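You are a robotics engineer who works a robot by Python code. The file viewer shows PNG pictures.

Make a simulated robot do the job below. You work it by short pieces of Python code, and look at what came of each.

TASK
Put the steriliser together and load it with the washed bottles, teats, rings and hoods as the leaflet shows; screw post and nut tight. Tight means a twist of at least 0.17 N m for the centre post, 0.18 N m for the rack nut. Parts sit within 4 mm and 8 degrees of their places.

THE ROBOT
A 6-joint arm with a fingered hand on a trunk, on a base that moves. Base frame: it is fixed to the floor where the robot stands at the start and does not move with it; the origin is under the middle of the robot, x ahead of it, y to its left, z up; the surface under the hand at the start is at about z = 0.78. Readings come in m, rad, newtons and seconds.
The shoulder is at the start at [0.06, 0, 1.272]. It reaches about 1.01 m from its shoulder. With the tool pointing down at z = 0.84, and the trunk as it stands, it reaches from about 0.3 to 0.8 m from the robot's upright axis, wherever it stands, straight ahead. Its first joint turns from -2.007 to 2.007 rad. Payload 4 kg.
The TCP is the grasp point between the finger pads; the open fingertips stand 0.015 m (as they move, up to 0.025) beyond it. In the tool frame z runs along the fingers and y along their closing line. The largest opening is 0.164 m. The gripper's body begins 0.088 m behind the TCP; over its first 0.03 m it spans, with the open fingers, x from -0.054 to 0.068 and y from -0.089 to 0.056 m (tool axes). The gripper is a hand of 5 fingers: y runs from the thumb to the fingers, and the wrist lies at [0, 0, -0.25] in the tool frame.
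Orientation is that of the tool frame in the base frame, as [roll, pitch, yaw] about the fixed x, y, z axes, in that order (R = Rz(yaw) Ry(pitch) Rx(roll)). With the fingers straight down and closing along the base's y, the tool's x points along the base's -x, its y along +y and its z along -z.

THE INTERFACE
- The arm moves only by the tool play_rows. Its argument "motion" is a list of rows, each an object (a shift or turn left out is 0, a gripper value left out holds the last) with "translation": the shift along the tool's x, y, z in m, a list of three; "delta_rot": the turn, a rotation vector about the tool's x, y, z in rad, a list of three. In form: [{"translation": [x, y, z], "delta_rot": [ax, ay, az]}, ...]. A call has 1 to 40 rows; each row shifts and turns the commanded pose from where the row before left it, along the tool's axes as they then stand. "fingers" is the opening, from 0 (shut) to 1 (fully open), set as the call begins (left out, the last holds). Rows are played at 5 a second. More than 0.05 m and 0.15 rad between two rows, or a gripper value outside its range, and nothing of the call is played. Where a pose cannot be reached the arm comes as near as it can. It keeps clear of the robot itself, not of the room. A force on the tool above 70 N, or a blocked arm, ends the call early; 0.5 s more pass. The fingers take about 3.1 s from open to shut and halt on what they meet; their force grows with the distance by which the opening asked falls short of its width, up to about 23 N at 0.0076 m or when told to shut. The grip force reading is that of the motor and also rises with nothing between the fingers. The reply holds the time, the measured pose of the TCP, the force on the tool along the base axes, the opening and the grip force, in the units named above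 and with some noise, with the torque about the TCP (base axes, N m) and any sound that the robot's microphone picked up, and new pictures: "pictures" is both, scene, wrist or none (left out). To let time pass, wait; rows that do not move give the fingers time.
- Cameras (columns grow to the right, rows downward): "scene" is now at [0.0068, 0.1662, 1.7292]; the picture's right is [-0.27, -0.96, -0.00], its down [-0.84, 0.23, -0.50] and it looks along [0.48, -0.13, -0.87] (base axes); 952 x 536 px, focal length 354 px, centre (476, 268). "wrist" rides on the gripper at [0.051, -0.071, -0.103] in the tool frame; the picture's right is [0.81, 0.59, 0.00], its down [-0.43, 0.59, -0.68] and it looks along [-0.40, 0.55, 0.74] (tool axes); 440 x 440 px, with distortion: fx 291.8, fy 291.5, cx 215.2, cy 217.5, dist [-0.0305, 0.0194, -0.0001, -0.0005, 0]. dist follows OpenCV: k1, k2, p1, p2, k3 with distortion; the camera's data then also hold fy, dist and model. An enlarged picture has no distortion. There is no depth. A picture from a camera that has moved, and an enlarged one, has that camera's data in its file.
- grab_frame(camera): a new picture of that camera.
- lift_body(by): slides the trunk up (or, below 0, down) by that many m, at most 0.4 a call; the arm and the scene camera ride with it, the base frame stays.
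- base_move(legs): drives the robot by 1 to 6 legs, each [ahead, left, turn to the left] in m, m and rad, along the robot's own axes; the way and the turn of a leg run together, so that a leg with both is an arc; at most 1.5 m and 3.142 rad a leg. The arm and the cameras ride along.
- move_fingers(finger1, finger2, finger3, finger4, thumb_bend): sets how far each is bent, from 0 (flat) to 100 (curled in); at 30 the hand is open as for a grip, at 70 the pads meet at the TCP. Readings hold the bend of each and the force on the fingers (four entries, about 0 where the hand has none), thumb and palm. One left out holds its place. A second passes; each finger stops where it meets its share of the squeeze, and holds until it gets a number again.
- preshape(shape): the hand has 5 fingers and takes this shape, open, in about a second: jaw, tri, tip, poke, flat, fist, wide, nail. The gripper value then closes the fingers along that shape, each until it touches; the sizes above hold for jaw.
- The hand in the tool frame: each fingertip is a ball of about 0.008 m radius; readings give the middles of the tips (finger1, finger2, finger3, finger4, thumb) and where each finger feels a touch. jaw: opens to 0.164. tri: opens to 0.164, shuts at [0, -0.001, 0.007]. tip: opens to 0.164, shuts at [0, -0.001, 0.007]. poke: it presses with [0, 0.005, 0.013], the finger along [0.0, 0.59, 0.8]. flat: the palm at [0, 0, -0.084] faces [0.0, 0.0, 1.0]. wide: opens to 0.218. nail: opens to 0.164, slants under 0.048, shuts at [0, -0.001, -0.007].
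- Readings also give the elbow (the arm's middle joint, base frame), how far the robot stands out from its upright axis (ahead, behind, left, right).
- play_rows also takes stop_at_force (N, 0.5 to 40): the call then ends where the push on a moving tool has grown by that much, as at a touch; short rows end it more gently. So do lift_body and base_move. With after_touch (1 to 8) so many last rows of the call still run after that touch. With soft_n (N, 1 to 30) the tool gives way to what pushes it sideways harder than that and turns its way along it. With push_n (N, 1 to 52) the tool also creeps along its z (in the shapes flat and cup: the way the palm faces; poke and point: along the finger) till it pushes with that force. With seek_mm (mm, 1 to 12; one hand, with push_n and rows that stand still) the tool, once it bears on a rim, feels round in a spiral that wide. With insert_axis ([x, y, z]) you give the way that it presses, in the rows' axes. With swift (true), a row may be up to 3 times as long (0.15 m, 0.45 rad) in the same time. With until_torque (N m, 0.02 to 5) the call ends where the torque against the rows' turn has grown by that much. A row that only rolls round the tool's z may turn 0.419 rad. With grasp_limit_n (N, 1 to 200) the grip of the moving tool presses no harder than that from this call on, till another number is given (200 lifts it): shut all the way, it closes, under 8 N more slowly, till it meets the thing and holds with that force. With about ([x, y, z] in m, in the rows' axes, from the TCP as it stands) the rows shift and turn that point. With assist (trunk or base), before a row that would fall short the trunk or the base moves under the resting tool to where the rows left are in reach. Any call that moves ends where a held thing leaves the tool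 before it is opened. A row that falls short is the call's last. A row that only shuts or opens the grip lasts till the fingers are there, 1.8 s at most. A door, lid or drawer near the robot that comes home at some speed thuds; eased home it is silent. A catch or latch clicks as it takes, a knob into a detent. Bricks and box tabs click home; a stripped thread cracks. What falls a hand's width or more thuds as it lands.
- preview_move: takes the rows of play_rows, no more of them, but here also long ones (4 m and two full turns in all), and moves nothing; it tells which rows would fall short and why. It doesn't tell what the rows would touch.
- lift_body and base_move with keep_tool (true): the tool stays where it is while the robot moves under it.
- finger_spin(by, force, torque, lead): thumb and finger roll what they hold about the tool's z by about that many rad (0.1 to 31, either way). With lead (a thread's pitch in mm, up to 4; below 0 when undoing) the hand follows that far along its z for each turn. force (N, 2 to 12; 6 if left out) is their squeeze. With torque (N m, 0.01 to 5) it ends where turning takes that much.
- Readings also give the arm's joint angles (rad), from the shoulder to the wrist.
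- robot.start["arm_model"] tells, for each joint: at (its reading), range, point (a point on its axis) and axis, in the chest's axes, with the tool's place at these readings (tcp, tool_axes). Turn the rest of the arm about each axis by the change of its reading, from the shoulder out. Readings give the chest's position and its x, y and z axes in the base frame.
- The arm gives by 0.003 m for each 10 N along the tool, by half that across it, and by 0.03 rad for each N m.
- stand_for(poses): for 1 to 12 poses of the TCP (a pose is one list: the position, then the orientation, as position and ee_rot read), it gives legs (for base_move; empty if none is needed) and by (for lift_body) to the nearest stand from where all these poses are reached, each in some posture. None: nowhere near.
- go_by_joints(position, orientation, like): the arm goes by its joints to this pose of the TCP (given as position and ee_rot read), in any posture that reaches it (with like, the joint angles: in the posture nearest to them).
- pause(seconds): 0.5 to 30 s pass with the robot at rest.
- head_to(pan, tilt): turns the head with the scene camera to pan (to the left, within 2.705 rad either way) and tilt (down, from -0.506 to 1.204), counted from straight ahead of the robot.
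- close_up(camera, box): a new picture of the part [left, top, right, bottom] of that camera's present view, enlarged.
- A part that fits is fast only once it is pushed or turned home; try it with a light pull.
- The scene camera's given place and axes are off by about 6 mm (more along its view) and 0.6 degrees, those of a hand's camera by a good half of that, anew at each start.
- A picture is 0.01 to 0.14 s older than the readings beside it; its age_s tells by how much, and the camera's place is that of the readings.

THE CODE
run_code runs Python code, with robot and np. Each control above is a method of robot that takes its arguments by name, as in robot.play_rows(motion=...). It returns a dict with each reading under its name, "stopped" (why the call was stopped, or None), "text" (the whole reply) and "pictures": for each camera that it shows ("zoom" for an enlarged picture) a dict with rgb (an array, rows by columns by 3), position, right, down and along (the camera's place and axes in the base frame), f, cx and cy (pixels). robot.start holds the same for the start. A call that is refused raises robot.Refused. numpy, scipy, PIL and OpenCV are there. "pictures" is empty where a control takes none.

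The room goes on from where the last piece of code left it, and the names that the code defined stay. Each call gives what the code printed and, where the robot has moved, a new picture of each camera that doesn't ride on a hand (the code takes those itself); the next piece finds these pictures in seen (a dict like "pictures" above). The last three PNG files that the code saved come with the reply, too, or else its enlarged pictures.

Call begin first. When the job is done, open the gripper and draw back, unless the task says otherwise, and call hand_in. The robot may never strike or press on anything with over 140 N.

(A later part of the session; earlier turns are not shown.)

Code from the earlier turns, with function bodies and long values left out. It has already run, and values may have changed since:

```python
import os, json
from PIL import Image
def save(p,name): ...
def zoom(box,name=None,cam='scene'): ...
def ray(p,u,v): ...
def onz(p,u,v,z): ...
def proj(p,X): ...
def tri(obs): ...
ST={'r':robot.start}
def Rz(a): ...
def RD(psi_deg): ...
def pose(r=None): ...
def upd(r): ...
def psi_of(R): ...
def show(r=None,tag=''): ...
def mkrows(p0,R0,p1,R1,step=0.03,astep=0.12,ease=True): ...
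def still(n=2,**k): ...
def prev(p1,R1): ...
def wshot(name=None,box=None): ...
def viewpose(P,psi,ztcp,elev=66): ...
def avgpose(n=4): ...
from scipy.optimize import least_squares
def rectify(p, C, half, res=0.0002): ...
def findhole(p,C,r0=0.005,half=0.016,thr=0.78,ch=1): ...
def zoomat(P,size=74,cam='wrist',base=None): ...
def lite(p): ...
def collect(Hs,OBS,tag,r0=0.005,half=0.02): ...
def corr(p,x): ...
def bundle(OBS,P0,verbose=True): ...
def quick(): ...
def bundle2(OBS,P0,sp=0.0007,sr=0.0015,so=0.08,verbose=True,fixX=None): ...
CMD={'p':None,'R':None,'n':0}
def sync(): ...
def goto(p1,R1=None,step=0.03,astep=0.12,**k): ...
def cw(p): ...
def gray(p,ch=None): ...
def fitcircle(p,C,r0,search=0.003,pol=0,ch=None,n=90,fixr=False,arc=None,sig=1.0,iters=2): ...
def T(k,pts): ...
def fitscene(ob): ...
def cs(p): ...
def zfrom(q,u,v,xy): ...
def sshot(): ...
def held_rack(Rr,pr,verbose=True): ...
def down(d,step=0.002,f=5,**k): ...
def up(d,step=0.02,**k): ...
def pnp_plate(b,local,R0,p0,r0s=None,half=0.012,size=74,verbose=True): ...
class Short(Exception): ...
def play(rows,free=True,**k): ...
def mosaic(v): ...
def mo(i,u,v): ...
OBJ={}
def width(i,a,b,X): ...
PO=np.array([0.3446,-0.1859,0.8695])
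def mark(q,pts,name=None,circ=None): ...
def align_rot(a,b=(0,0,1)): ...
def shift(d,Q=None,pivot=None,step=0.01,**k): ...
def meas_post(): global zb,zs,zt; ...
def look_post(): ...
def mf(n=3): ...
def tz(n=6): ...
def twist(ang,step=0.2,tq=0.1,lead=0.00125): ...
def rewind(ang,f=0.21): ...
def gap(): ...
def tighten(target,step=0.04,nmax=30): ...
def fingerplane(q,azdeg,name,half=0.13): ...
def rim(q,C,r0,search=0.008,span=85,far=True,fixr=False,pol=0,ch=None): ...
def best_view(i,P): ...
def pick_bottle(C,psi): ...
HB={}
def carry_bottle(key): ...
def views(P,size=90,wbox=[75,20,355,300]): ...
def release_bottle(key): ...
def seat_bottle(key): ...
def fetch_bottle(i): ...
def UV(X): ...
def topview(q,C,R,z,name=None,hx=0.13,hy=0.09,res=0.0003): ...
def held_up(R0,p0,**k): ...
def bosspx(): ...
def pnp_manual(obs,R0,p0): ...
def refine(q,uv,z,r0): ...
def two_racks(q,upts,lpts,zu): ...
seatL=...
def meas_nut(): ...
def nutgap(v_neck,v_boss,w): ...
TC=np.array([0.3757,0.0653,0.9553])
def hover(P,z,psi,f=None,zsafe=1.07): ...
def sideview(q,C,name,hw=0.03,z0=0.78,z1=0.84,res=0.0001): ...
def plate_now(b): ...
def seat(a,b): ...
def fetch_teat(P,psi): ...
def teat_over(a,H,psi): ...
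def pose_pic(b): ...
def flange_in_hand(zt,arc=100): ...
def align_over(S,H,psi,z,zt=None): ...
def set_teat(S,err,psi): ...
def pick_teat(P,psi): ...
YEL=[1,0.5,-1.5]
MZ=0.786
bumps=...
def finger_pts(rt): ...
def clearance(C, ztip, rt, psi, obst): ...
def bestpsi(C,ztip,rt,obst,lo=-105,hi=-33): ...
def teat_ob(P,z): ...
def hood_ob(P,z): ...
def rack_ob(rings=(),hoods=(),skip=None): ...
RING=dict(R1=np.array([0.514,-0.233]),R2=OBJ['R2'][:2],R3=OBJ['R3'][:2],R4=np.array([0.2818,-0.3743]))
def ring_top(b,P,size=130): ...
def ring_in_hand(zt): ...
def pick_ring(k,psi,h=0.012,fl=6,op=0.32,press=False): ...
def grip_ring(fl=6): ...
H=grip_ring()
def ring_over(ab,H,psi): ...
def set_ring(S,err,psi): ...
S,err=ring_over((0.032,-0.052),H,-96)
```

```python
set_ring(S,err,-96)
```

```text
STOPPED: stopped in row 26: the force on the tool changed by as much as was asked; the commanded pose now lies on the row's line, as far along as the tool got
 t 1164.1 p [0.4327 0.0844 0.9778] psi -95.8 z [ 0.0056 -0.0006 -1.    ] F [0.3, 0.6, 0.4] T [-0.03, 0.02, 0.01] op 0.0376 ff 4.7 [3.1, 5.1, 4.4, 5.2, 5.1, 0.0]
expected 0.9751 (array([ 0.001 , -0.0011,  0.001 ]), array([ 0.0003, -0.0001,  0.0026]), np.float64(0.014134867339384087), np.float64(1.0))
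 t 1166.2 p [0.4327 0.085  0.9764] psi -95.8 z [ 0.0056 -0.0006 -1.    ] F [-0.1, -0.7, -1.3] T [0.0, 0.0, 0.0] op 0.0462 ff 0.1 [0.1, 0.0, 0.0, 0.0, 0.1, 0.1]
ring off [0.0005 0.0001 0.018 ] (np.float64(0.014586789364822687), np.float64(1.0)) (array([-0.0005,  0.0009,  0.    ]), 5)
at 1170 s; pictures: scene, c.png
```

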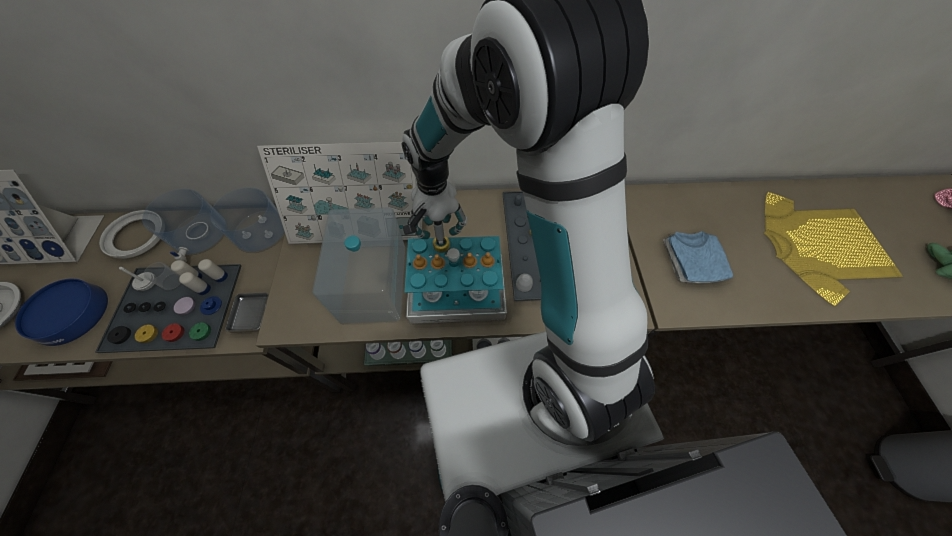

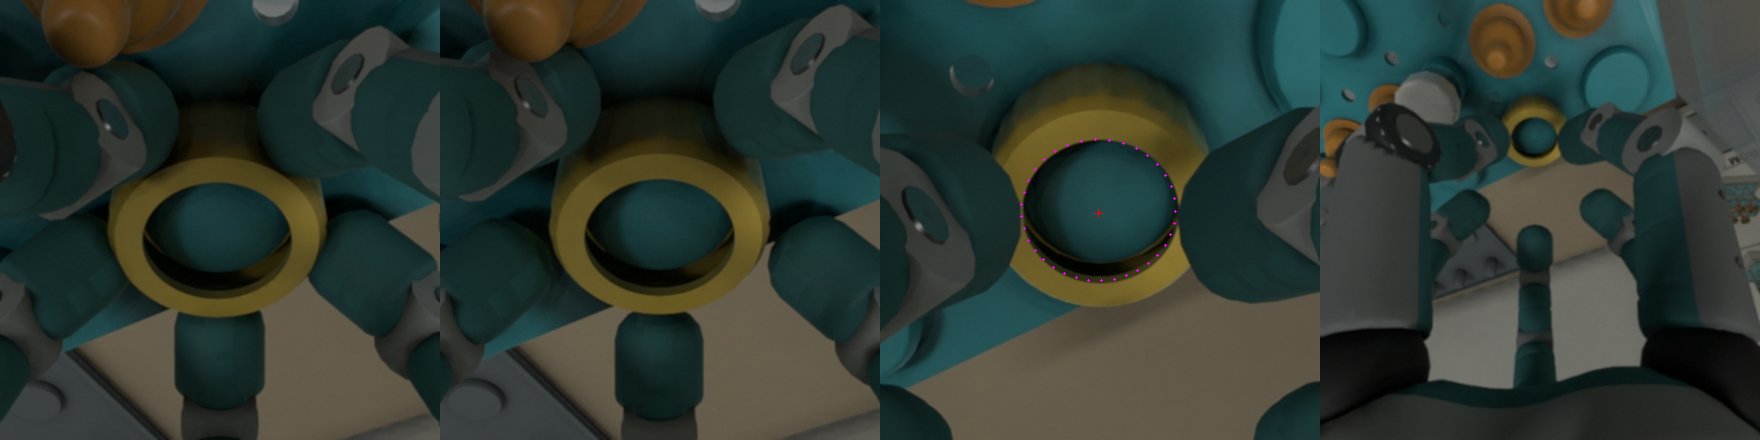

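```python
def pick_ring(k,psi,h=0.013,fl=6,op=0.32,zmax=0.8075):
    P=np.r_[RING[k],0.8045]; hover(P,0.86,psi,op); b=wshot(); q,f=ring_top(b,P); print('ring',f)
    if f is None or f[2]<0.6 or np.linalg.norm(f[0]-P)>0.006: raise Short()
    tp,tR=pose_pic(b); d=(f[0]-tp)*[1,1,0]; C=0.5*(CMD['p']+d)+0.5*f[0]
    goto([C[0],C[1],0.825],psi,step=0.01); r=goto([C[0],C[1],MZ+h+0.007],psi,step=0.002,stop_at_force=2.5); show()
    if pose()[0][2]>zmax: wshot('a.png',[125,100,305,280]); raise Short()
    return grip_ring(fl)
H=pick_ring('R4',-66); S,err=ring_over((0.032,0.052),H,-76)
```

```text
ring (array([ 0.2817, -0.377 ,  0.8045]), np.float64(0.014321454889501064), np.float64(0.9))
 t 1184.0 p [ 0.2809 -0.3767  0.8059] psi -66.0 z [ 0.0033  0.0015 -1.    ] F [-0.2, -0.3, 1.3] T [-0.01, -0.02, -0.03] op 0.0509 ff 0.1 [0.0, 0.0, 0.0, 0.6, 0.1, 0.0]
 t 1186.3 p [ 0.2807 -0.377   0.8058] psi -66.0 z [ 0.0033  0.0015 -1.    ] F [-0.2, -0.9, -0.3] T [-0.01, 0.0, 0.01] op 0.0367 ff 6.0 [5.6, 5.4, 6.1, 5.7, 6.1, 0.0]
(array([0.0006, 0.0009, 0.001 ]), array([0.0004, 0.0012, 0.0015]), np.float64(0.014289144130430548), np.float64(1.0))
(array([0.0007, 0.001 , 0.001 ]), array([0.0005, 0.0012, 0.0013]), np.float64(0.014310376214625142), np.float64(1.0))
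(array([0.0007, 0.001 , 0.001 ]), array([0.0005, 0.0012, 0.0014]), np.float64(0.014297668920321773), np.float64(1.0))
plate (array([0.0004, 0.0005, 0.    ]), 1) err [-0.0006 -0.     -0.    ] reading-pic [ 0.0001 -0.0014 -0.0002]
(array([0.0005, 0.0009, 0.001 ]), array([0.0005, 0.0009, 0.001 ]), np.float64(0.014350185748393907), np.float64(1.0))
at 1200 s; pictures: scene, a.png, b.png
```

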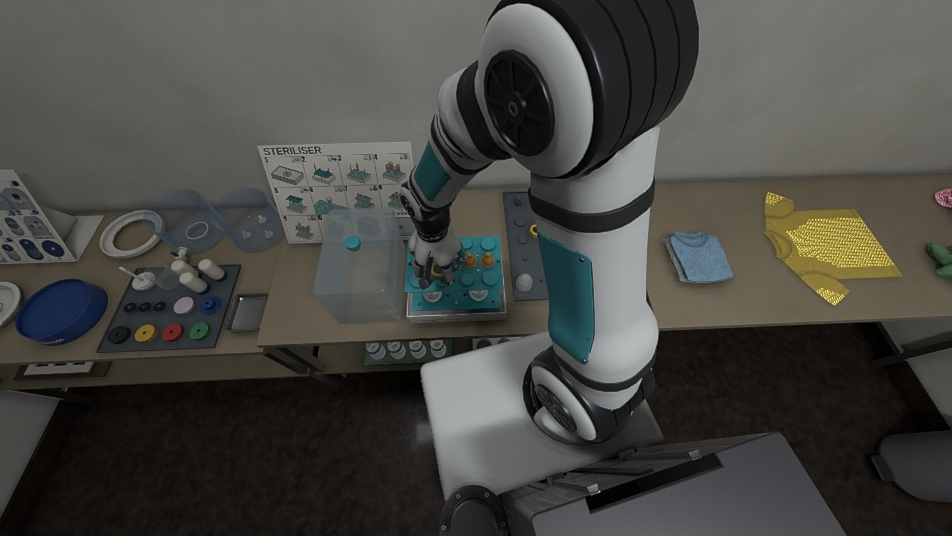

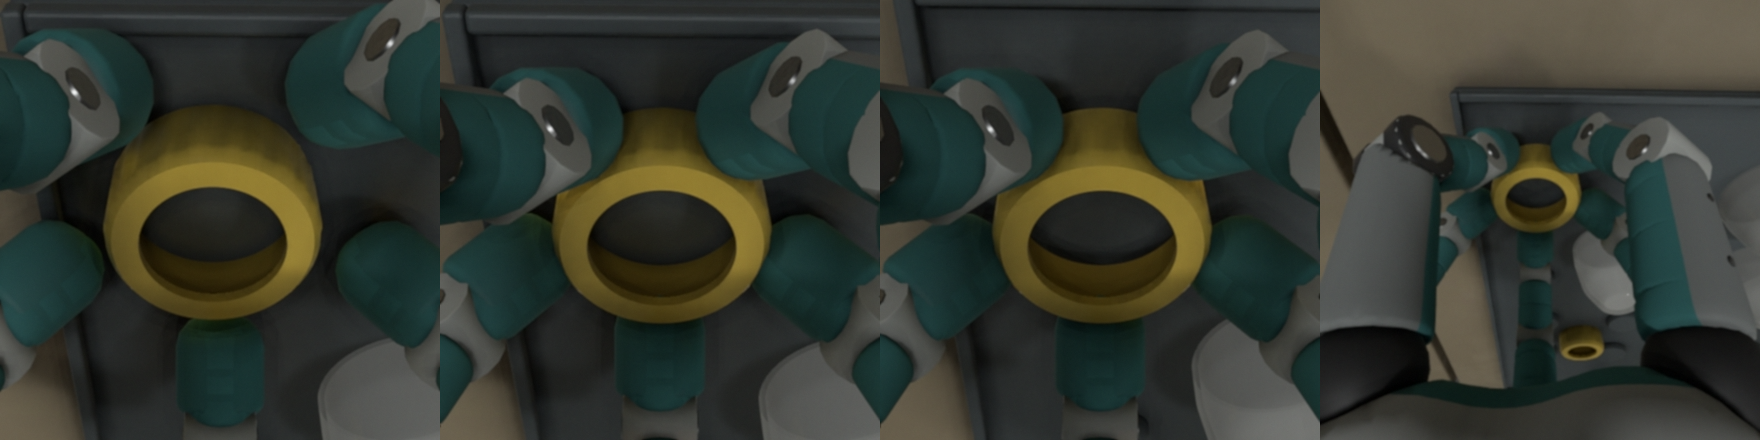

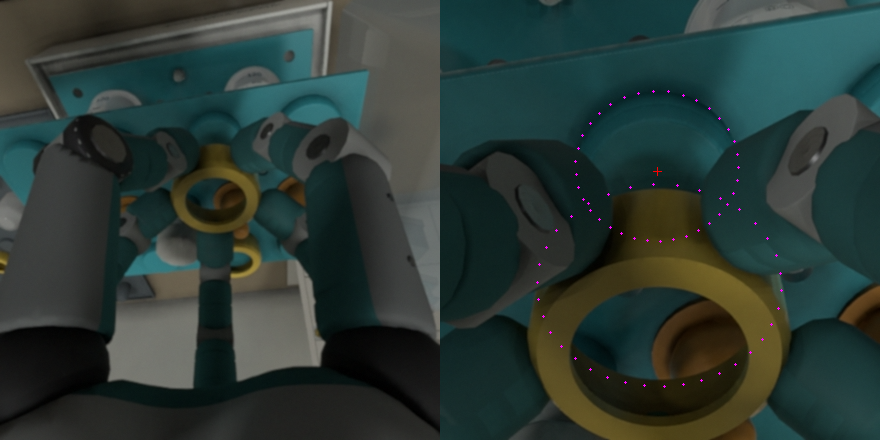

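```python
set_ring(S,err,-76)
H=pick_ring('R1',-83,op=0.305,zmax=0.8085)
```

```text
STOPPED: stopped in row 27: the force on the tool changed by as much as was asked; the commanded pose now lies on the row's line, as far along as the tool got
 t 1207.4 p [0.3316 0.1082 0.9762] psi -76.3 z [-0.0025 -0.0006 -1.    ] F [0.3, -0.3, 1.5] T [0.06, 0.02, -0.02] op 0.0373 ff 6.6 [5.2, 5.5, 7.0, 5.8, 5.4, 0.1]
expected 0.9753 (array([0.0006, 0.0011, 0.001 ]), array([0.0006, 0.0012, 0.0011]), np.float64(0.01433689011468601), np.float64(0.9666666666666667))
 t 1209.2 p [0.3316 0.1082 0.976 ] psi -76.3 z [-0.002  -0.0026 -1.    ] F [-0.5, -0.3, 0.3] T [-0.01, -0.04, -0.01] op 0.0466 ff 0.1 [0.0, 0.0, 0.1, 0.0, 0.1, 0.0]
ring off [-0.      0.0006  0.018 ] (np.float64(0.014569447819704002), np.float64(1.0)) (array([ 0.002 , -0.0015,  0.    ]), 1)
ring (array([ 0.5126, -0.2313,  0.8045]), np.float64(0.014305234493542353), np.float64(0.9222222222222223))
 t 1226.2 p [ 0.5139 -0.2329  0.8069] psi -82.8 z [ 0.0033  0.0024 -1.    ] F [-0.4, 0.6, 0.4] T [0.01, 0.02, 0.03] op 0.0483 ff 0.1 [0.0, 0.1, 0.1, 0.0, 0.3, 0.1]
 t 1228.3 p [ 0.514  -0.2329  0.8068] psi -82.8 z [ 0.0033  0.0024 -1.    ] F [0.3, -0.1, 0.4] T [0.01, -0.03, 0.0] op 0.0355 ff 5.7 [6.3, 6.0, 6.2, 6.3, 6.4, 0.0]
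(array([0.0007, 0.0004, 0.001 ]), array([0.0002, 0.0011, 0.002 ]), np.float64(0.014210069685847508), np.float64(1.0))
(array([0.0004, 0.0003, 0.001 ]), array([0.    , 0.0008, 0.0017]), np.float64(0.01425070344938535), np.float64(1.0))
(array([0.0005, 0.0006, 0.001 ]), array([0.0002, 0.0009, 0.0016]), np.float64(0.014275447612048256), np.float64(1.0))
at 1232 s; pictures: scene, c.png, a.png
```

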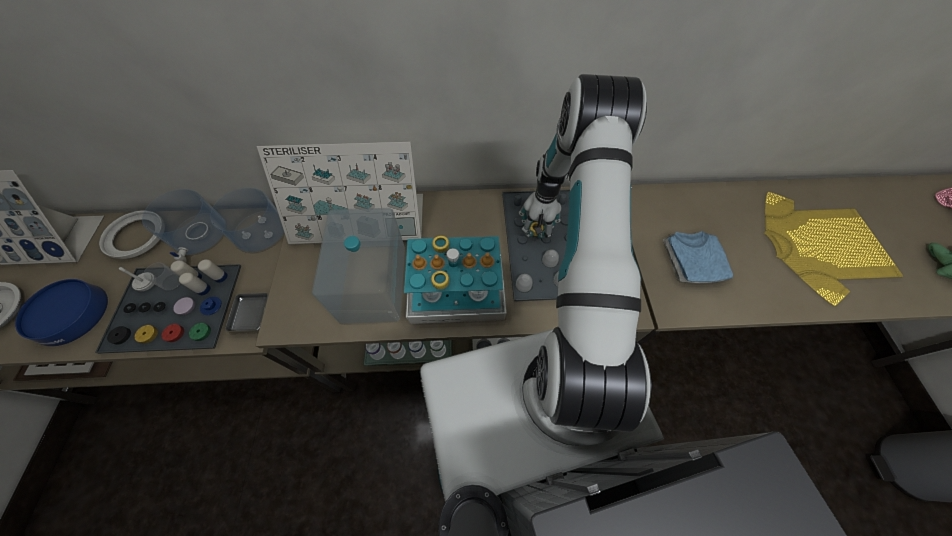

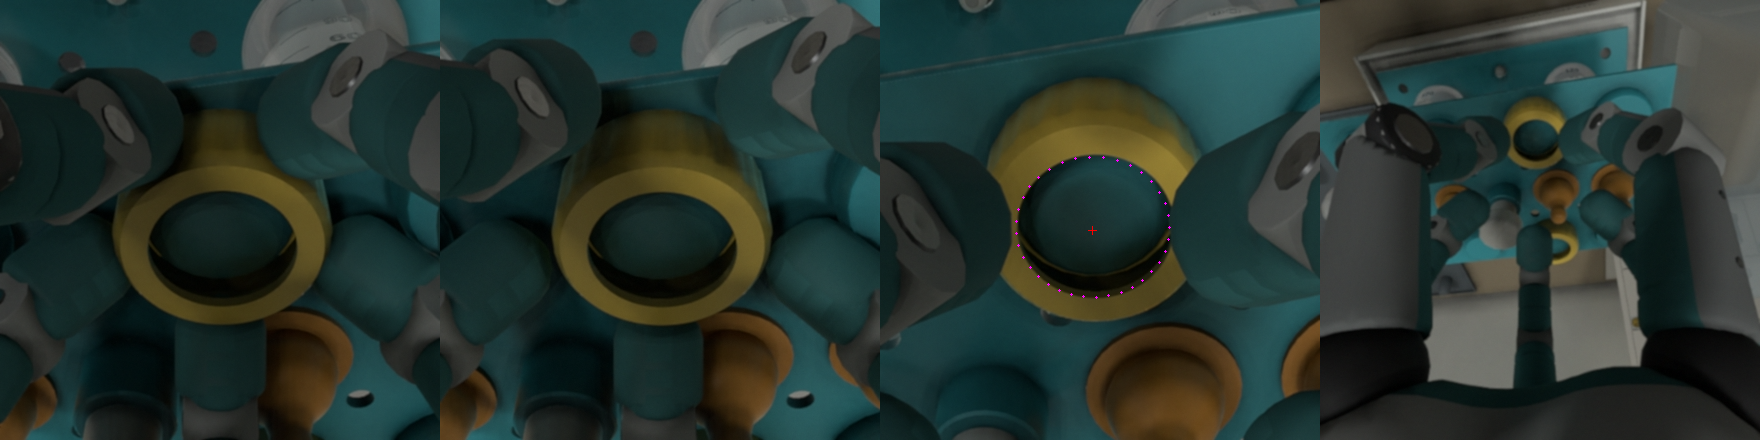

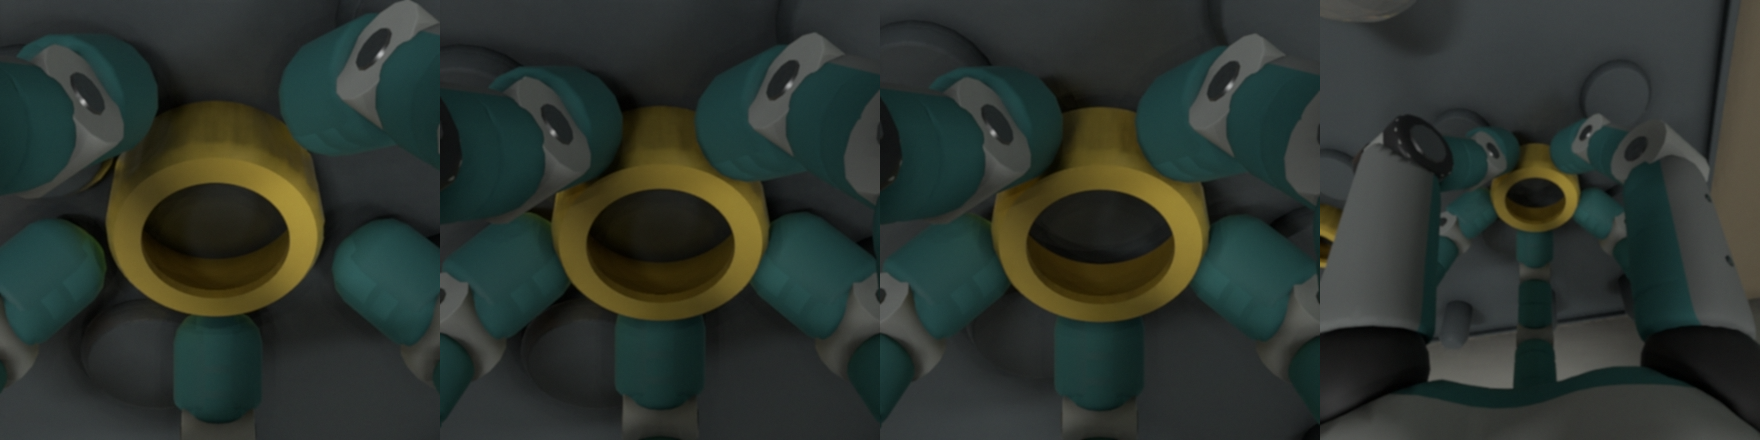

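```python
print(bestpsi(seat(-0.032,-0.052),TC[2]+0.0135,0.0312,rack_ob(seatL['R'][:2],skip=(-0.032,-0.052)),-108,-33),bestpsi(seat(-0.032,0.052),TC[2]+0.0135,0.0312,rack_ob(seatL['R'][:3],skip=(-0.032,0.052))))
def set_ring(S,err,psi,op=0.285):
    zexp=HB['z']+0.1695
    shift(err+[0,0,-0.02],step=0.005); r=down(CMD['p'][2]-(zexp-0.003),0.001,1.8); show(); z=pose()[0][2]; print('expected',zexp,ring_in_hand(0.001))
    i0=wshot(None,[125,100,305,280])
    if z>zexp+0.0035: save(i0,'a.png'); raise Short()
    still(3,fingers=op); still(1); i1=wshot(None,[125,100,305,280]); show()
    up(0.03,0.004); up(0.03,0.01); still(2)
    b=wshot(); r=plate_now(b); d=0 if r is None else r[0]; q,f=ring_top(b,S+[0,0,0.018]); print('ring off',f[0]-S-d,f[1:],r)
    Image.fromarray(np.hstack([i0['rgb'],i1['rgb'],mark(q,[S+d+[0,0,0.018]],None,[(S+d+[0,0,0.018],0.0144)]),b['rgb']])).save('c.png')
S,err=ring_over((-0.032,-0.052),H,-37); set_ring(S,err,-37)
```

```text
(np.float64(-38.0), np.float64(-0.0001)) (np.float64(-61.0), np.float64(-0.0001))
plate (array([0.0004, 0.0006, 0.    ]), 4) err [ 0.      0.0005 -0.    ] reading-pic [ 0.0001  0.0001 -0.0006]
(array([-0.0002,  0.0028,  0.001 ]), array([ 0.0003,  0.0021, -0.0001]), np.float64(0.014496357215688227), np.float64(0.9777777777777777))
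STOPPED: stopped in row 22: the force on the tool changed by as much as was asked; the commanded pose now lies on the row's line, as far along as the tool got
 t 1247.0 p [0.419  0.022  0.9811] psi -36.8 z [ 0.001   0.0013 -1.    ] F [-1.4, -1.0, -0.2] T [0.0, 0.03, 0.0] op 0.0357 ff 6.0 [5.5, 6.8, 7.3, 6.0, 3.4, 0.0]
expected 0.9763 (array([-0.0003,  0.0027,  0.001 ]), array([0.0001, 0.0021, 0.0001]), np.float64(0.014479170975799743), np.float64(1.0))
Traceback (most recent call last):
  File "code95", line 12, in <module>
    S,err=ring_over((-0.032,-0.052),H,-37); set_ring(S,err,-37)
                                            ~~~~~~~~^^^^^^^^^^^
  File "code95", line 7, in set_ring
    if z>zexp+0.0035: save(i0,'a.png'); raise Short()
                                        ^^^^^^^^^^^^^
Short
at 1247 s; pictures: scene, b.png, a.png
```

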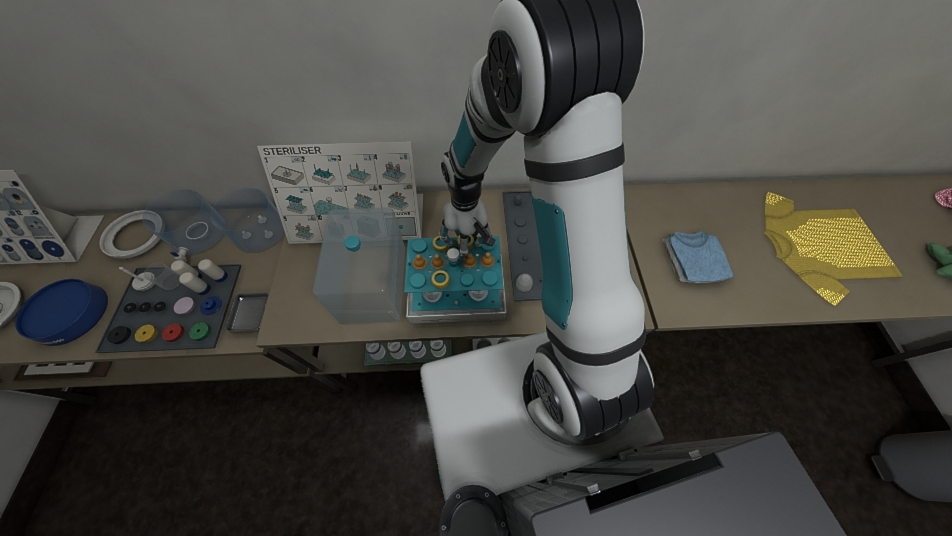

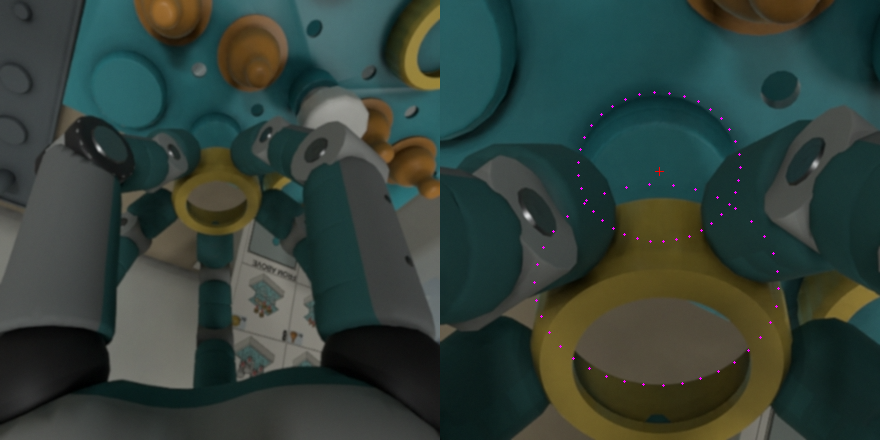

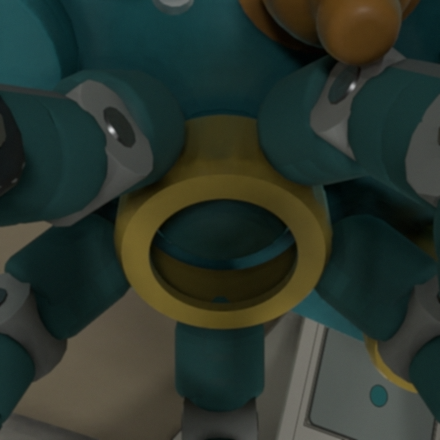

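```python
up(0.004,0.002); shift(-0.0018*np.array([np.cos(np.radians(17)),np.sin(np.radians(17)),0])); still(1)
r=down(0.013,0.001,1.8); show(); print(ring_in_hand(0.001)); wshot('a.png',[125,100,305,280]);
```

```text
STOPPED: stopped in row 13: the force on the tool changed by as much as was asked; the commanded pose now lies on the row's line, as far along as the tool got
 t 1252.2 p [0.4153 0.0217 0.9749] psi -36.9 z [ 0.0026  0.0001 -1.    ] F [-0.7, 0.6, 0.7] T [-0.02, -0.02, 0.01] op 0.0357 ff 5.7 [5.1, 7.1, 8.0, 6.3, 3.2, 0.1]
(array([-0.0003,  0.0026,  0.001 ]), array([-0.0001,  0.0024,  0.0007]), np.float64(0.014385869094646614), np.float64(0.9777777777777777))
at 1252 s; pictures: scene, a.png
```

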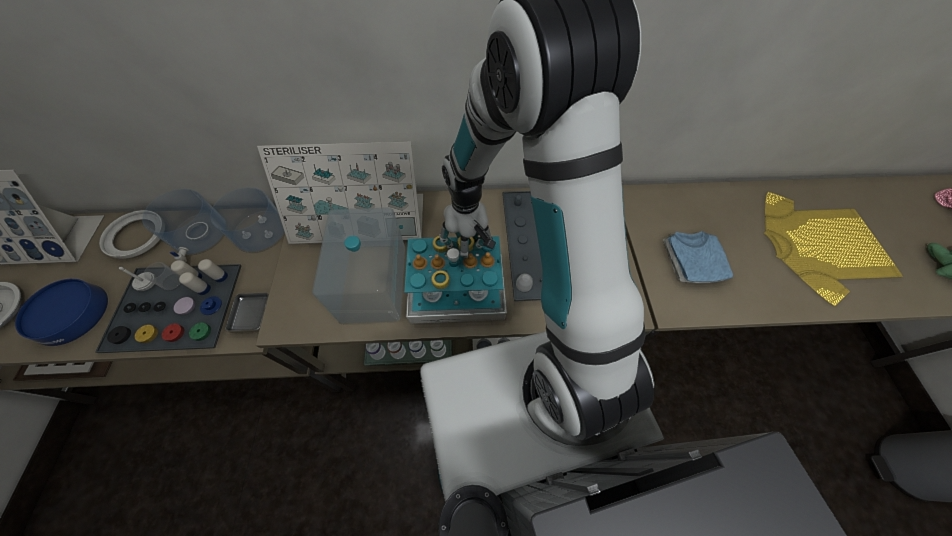

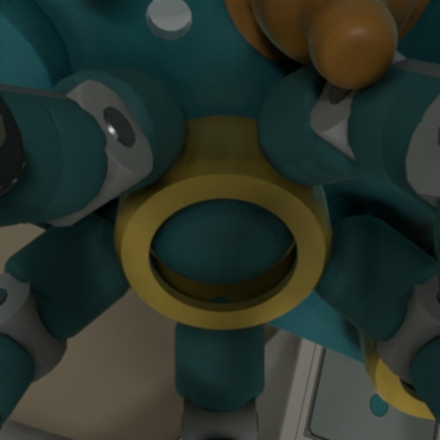

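```python
def free_ring(S,op=0.29):
    Hh=ring_in_hand(0.001)[1]
    i0=wshot(None,[125,100,305,280]); play([{'translation':[Hh[0]/3*0.8,Hh[1]/3*0.8,0]}]*3,free=False,fingers=op); still(2); i1=wshot(None,[125,100,305,280]); show()
    up(0.03,0.004); up(0.03,0.01); still(2)
    b=wshot(); r=plate_now(b); d=0 if r is None else r[0]; q,f=ring_top(b,S+[0,0,0.018]); print('ring off',f[0]-S-d,f[1:],r)
    Image.fromarray(np.hstack([i0['rgb'],i1['rgb'],mark(q,[S+d+[0,0,0.018]],None,[(S+d+[0,0,0.018],0.0144)]),b['rgb']])).save('c.png')
free_ring(S)
H=pick_ring('R2',-65,op=0.305,zmax=0.8085)
S,err=ring_over((-0.032,0.052),H,-61); H=ring_in_hand(0.001); S,err=ring_over((-0.032,0.052),H,-61)
```

```text
t 1254.5 p [0.4172 0.0211 0.976 ] psi -36.8 z [ 0.0038  0.0017 -1.    ] F [0.2, -1.8, -0.2] T [0.02, -0.04, 0.06] op 0.0468 ff 0.1 [0.1, 1.6, 0.1, 0.0, 0.0, 0.0]
ring off [0.0012 0.0004 0.018 ] (np.float64(0.01453283406618128), np.float64(1.0)) (array([-0.0006,  0.0006,  0.    ]), 4)
ring (array([ 0.4907, -0.3727,  0.8045]), np.float64(0.01442758585456493), np.float64(0.9666666666666667))
 t 1271.6 p [ 0.4883 -0.3739  0.8051] psi -65.0 z [-0.0022  0.0034 -1.    ] F [-0.7, -0.3, 0.3] T [0.03, 0.0, 0.0] op 0.048 ff 0.1 [0.6, 0.0, 0.1, 0.0, 0.0, 0.1]
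 t 1273.8 p [ 0.4883 -0.3738  0.8049] psi -65.0 z [-0.0022  0.0034 -1.    ] F [-0.3, 1.1, 0.4] T [0.02, 0.03, 0.03] op 0.0369 ff 3.7 [3.6, 4.5, 5.1, 3.9, 5.4, 0.1]
(array([ 0.0005, -0.0007,  0.001 ]), array([ 0.0004, -0.0005,  0.0014]), np.float64(0.014298605420687746), np.float64(1.0))
(array([ 0.0005, -0.0008,  0.001 ]), array([ 0.0004, -0.0006,  0.0013]), np.float64(0.014309238796284035), np.float64(1.0))
(array([ 0.0006, -0.0008,  0.001 ]), array([ 0.0004, -0.0006,  0.0013]), np.float64(0.014307813873709755), np.float64(1.0))
plate (array([0.0009, 0.0014, 0.    ]), 2) err [ 0.0017 -0.0008 -0.    ] reading-pic [ 0.0003 -0.0014 -0.0003]
(array([ 0.0007, -0.0002,  0.001 ]), array([ 0.0008, -0.0004,  0.0007]), np.float64(0.014390981621941216), np.float64(0.8777777777777778))
plate (array([0.0008, 0.0013, 0.    ]), 1) err [ 0.0003 -0.0007 -0.    ] reading-pic [-0.0006 -0.0028  0.0003]
(array([ 0.0007, -0.0004,  0.001 ]), array([ 0.0007, -0.0004,  0.001 ]), np.float64(0.014353965922166916), np.float64(0.8777777777777778))
at 1288 s; pictures: scene, c.png, a.png, b.png
```

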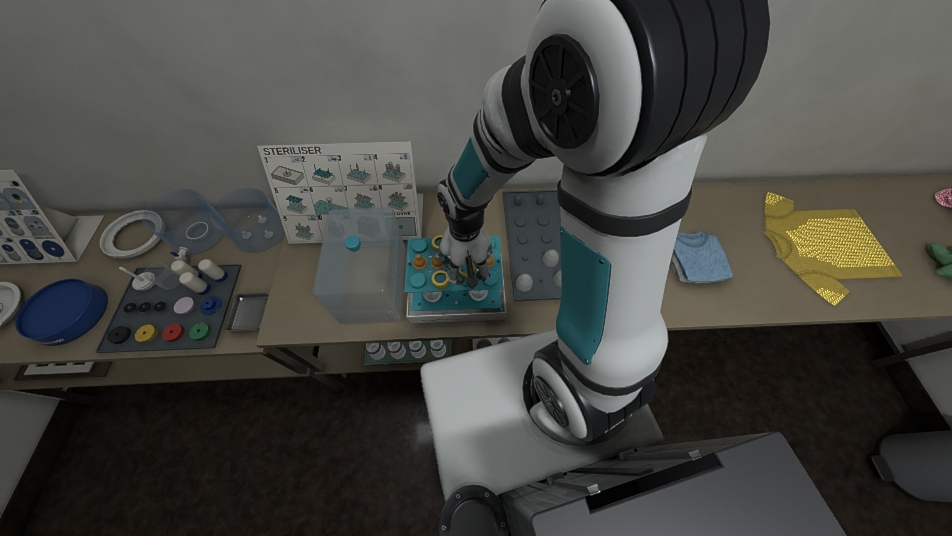

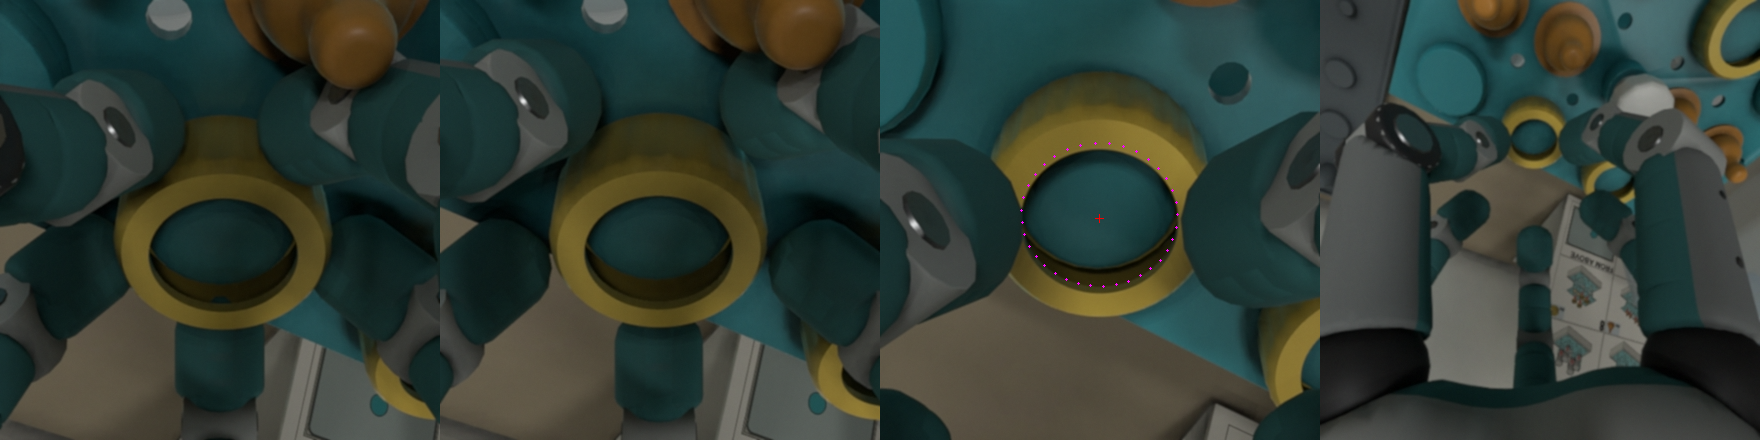

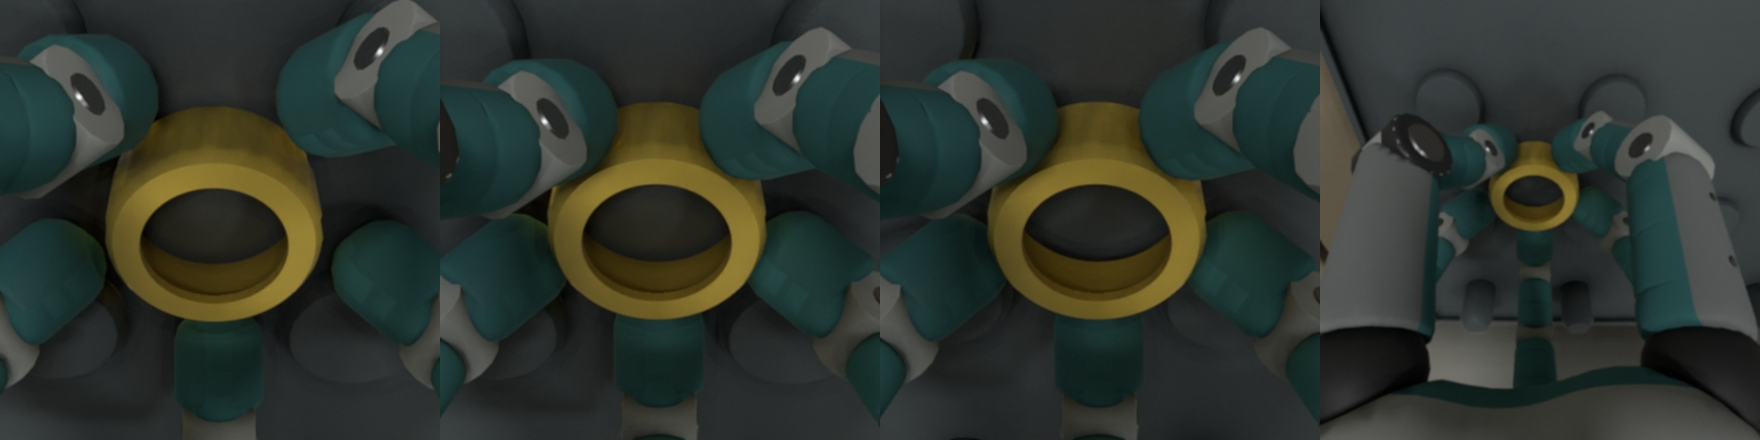

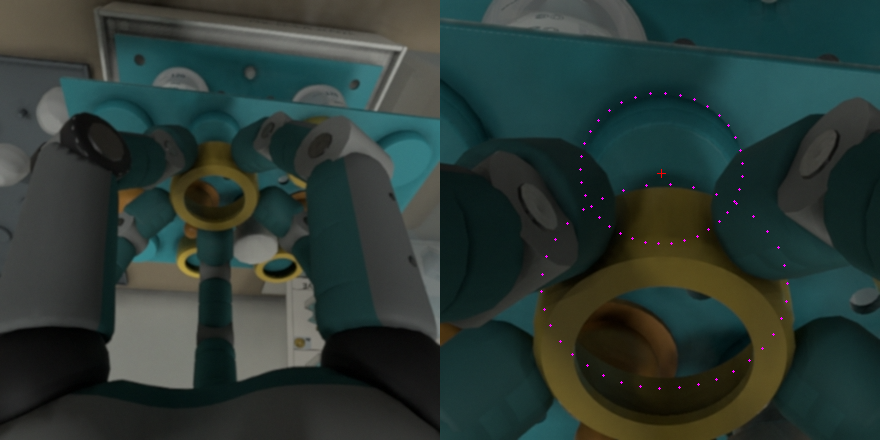

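```python
set_ring(S,np.array([0.0006,0,0]),-61,0.29)
HV=[]
for psi in (-140,-50):
    P=OBJ['H4']; hover(P,0.89,psi,0.42); b=wshot(); q=cw(zoomat(np.r_[P[:2],0.805],130,base=b)); HV.append(q)
    print('near',rim(q,np.r_[P[:2],MZ],0.024,0.005,span=80,far=False,pol=-1))
Image.fromarray(np.hstack([b['rgb']]+[mark(q_,[P],None,[(np.r_[P[:2],MZ],0.024)]) for q_ in HV])).save('a.png')
save(zoom([355,222,445,262],None,'scene'),'tmp.png'); os.remove('tmp.png')
s=sshot(); save(zoomat(np.r_[OBJ['H1'][:2],0.8],40,'scene',s),'b.png')
```

```text
STOPPED: stopped in row 26: the force on the tool changed by as much as was asked; the commanded pose now lies on the row's line, as far along as the tool got
 t 1295.4 p [0.3184 0.0458 0.9758] psi -61.2 z [ 0.0001 -0.0034 -1.    ] F [0.6, 0.1, 0.6] T [0.03, 0.0, -0.01] op 0.0369 ff 5.4 [4.7, 5.4, 6.1, 4.6, 5.5, 0.0]
expected 0.9743999999999999 (array([ 0.0007, -0.0003,  0.001 ]), array([0.0005, 0.0001, 0.0016]), np.float64(0.014268434874266761), np.float64(0.9666666666666667))
 t 1297.8 p [0.3189 0.0459 0.9771] psi -61.2 z [ 0.002  -0.0023 -1.    ] F [-0.5, -2.1, 0.9] T [0.01, -0.04, -0.02] op 0.0457 ff 0.1 [0.0, 1.9, 0.3, 0.0, 0.1, 0.1]
ring off [ 0.0018 -0.0004  0.018 ] (np.float64(0.01444620894649693), np.float64(1.0)) (array([0.0008, 0.0005, 0.    ]), 3)
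near (array([ 0.3595, -0.3408,  0.786 ]), np.float64(0.02418289772338986), np.float64(0.9777777777777777))
near (array([ 0.3577, -0.34  ,  0.786 ]), np.float64(0.023934402757494182), np.float64(0.9777777777777777))
at 1315 s; pictures: scene, c.png, a.png, b.png
```

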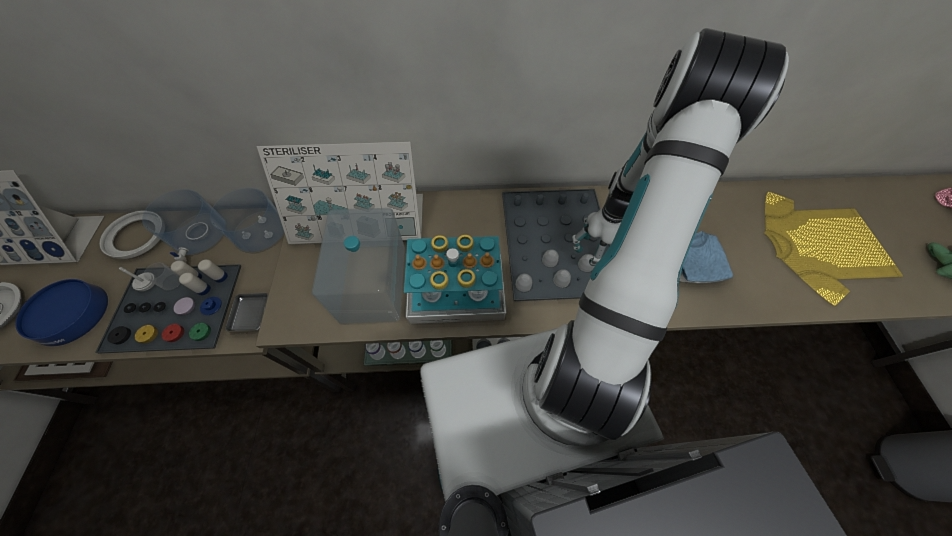

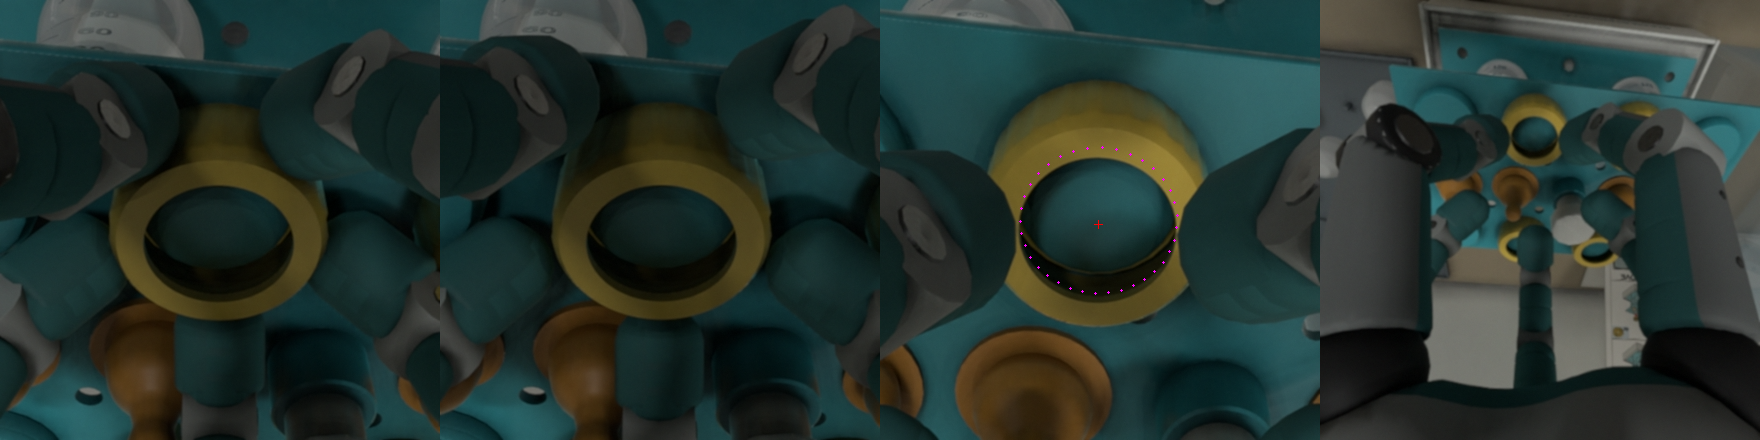

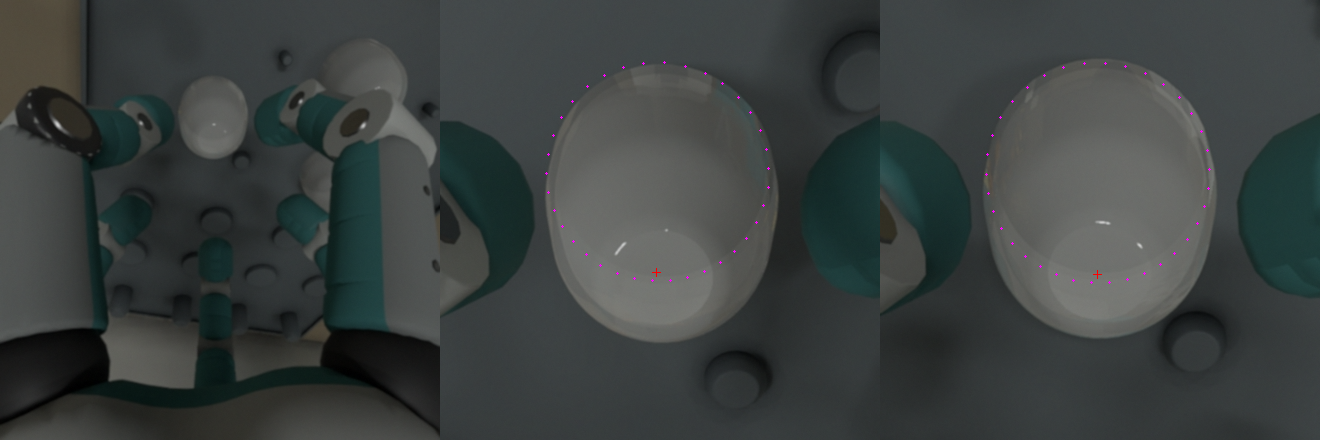

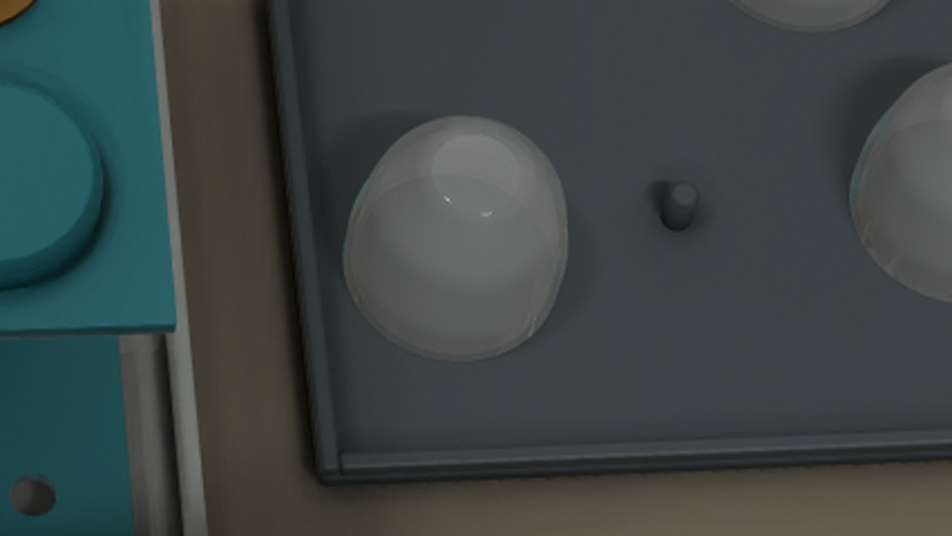

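```python
HOOD={k:OBJ[k][:2].copy() for k in('H1','H2','H3','H4')}; HOOD['H4']=np.array([0.359,-0.3402])
order=['H4','H3','H2','H1']
for i,k in enumerate(order):
    o=[(x[0],x[1],MZ+x[2]) for x in bumps]+[(PO,0.004,MZ+0.012)]+sum([hood_ob(HOOD[j],MZ) for j in order[i+1:]],[])
    print(k,bestpsi(HOOD[k],MZ+0.014,0.037,o))
def hood_in_hand(zt=0.021):
    b=wshot(); tp,tR=pose_pic(b); P=tp+tR@np.array([0,0,zt]); q=cw(zoomat(P,190,base=b))
    tp,tR=pose_pic(b); f=rim(q,tp+tR@np.array([0,0,zt-0.0]),0.024,0.004,span=22,far=False,pol=-1,fixr=True)
    g=rim(q,tp+tR@np.array([0,0,zt-0.036]),0.0175,0.005,span=80,far=True,pol=-1)
    return q,(None if f is None else (tR.T@(f[0]-tp),f[2])),(None if g is None else (tR.T@(g[0]-tp),g[1],g[2]))
def tipcentre():
    F=np.array(ST['r']['fingertips'])[:,:2]; s=least_squares(lambda x:np.linalg.norm(F-x[:2],axis=1)-x[2],[0,0,0.03]); return s.x
def pick_hood(k,psi,h=0.014,op=0.36,fl=5):
    P=np.r_[HOOD[k],MZ]; hover(P,0.89,psi,op); b=wshot(); q=cw(zoomat(P+[0,0,0.02],130,base=b)); f=rim(q,P,0.024,0.005,span=80,far=False,pol=-1); print('hood',f)
    if f is None or f[2]<0.6 or np.linalg.norm(f[0]-P)>0.006: mark(q,[P],'a.png',[(P,0.024)]); raise Short()
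    tp,tR=pose_pic(b); d=(f[0]-tp)*[1,1,0]; C=0.5*(CMD['p']+d)+0.5*f[0]
    goto([C[0],C[1],0.85],psi,step=0.01); r=goto([C[0],C[1],MZ+h+0.007],psi,step=0.003,stop_at_force=2.5); show()
    b0=wshot(None,[115,90,315,290])
    if pose()[0][2]>MZ+h+0.010: save(b0,'a.png'); raise Short()
    still(3,fingers=0,grasp_limit_n=fl); r=still(4); show(); HB['z']=pose()[0][2]; b1=wshot(None,[115,90,315,290]); print(hood_in_hand()[1:],tipcentre())
    up(0.012,0.003); still(3); print(hood_in_hand()[1:]); still(5); print(hood_in_hand()[1:],tipcentre()); b2=wshot(None,[115,90,315,290])
    Image.fromarray(np.hstack([b0['rgb'],b1['rgb'],b2['rgb'],wshot()['rgb']])).save('a.png')
pick_hood('H4',-50)
```

```text
H4 (np.float64(-66.0), np.float64(0.0027))
H3 (np.float64(-47.0), np.float64(0.016))
H2 (np.float64(-42.0), np.float64(0.0139))
H1 (np.float64(-37.0), np.float64(0.0173))
hood (array([ 0.3579, -0.34  ,  0.786 ]), np.float64(0.02398223040757549), np.float64(0.9666666666666667))
 t 1321.2 p [ 0.3573 -0.3386  0.8066] psi -49.9 z [-0.0017  0.0011 -1.    ] F [-0.2, -0.1, -0.1] T [-0.01, -0.01, 0.0] op 0.0585 ff 0.0 [0.0, 0.0, 0.0, 0.0, 0.1, 0.1]
 t 1323.7 p [ 0.3576 -0.3389  0.807 ] psi -49.9 z [ 0.0012  0.001  -1.    ] F [0.2, 0.2, -0.8] T [-0.03, -0.02, -0.03] op 0.0431 ff 4.7 [4.3, 4.2, 5.0, 4.2, 5.0, 0.1]
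((array([ 0.0001, -0.0002,  0.021 ]), np.float64(1.0)), (array([-0.005 ,  0.0066, -0.015 ]), np.float64(0.013899697075745732), np.float64(0.8444444444444444))) [-0.0006 -0.0002  0.0298]
((array([ 0.0002, -0.0002,  0.021 ]), np.float64(1.0)), (array([-0.0049,  0.0065, -0.015 ]), np.float64(0.013939980143708038), np.float64(0.8333333333333334)))
((array([ 0.0002, -0.0002,  0.021 ]), np.float64(1.0)), (array([-0.0049,  0.0066, -0.015 ]), np.float64(0.013821917993657744), np.float64(0.8444444444444444))) [-0.0012 -0.0001  0.0298]
at 1327 s; pictures: scene, a.png
```

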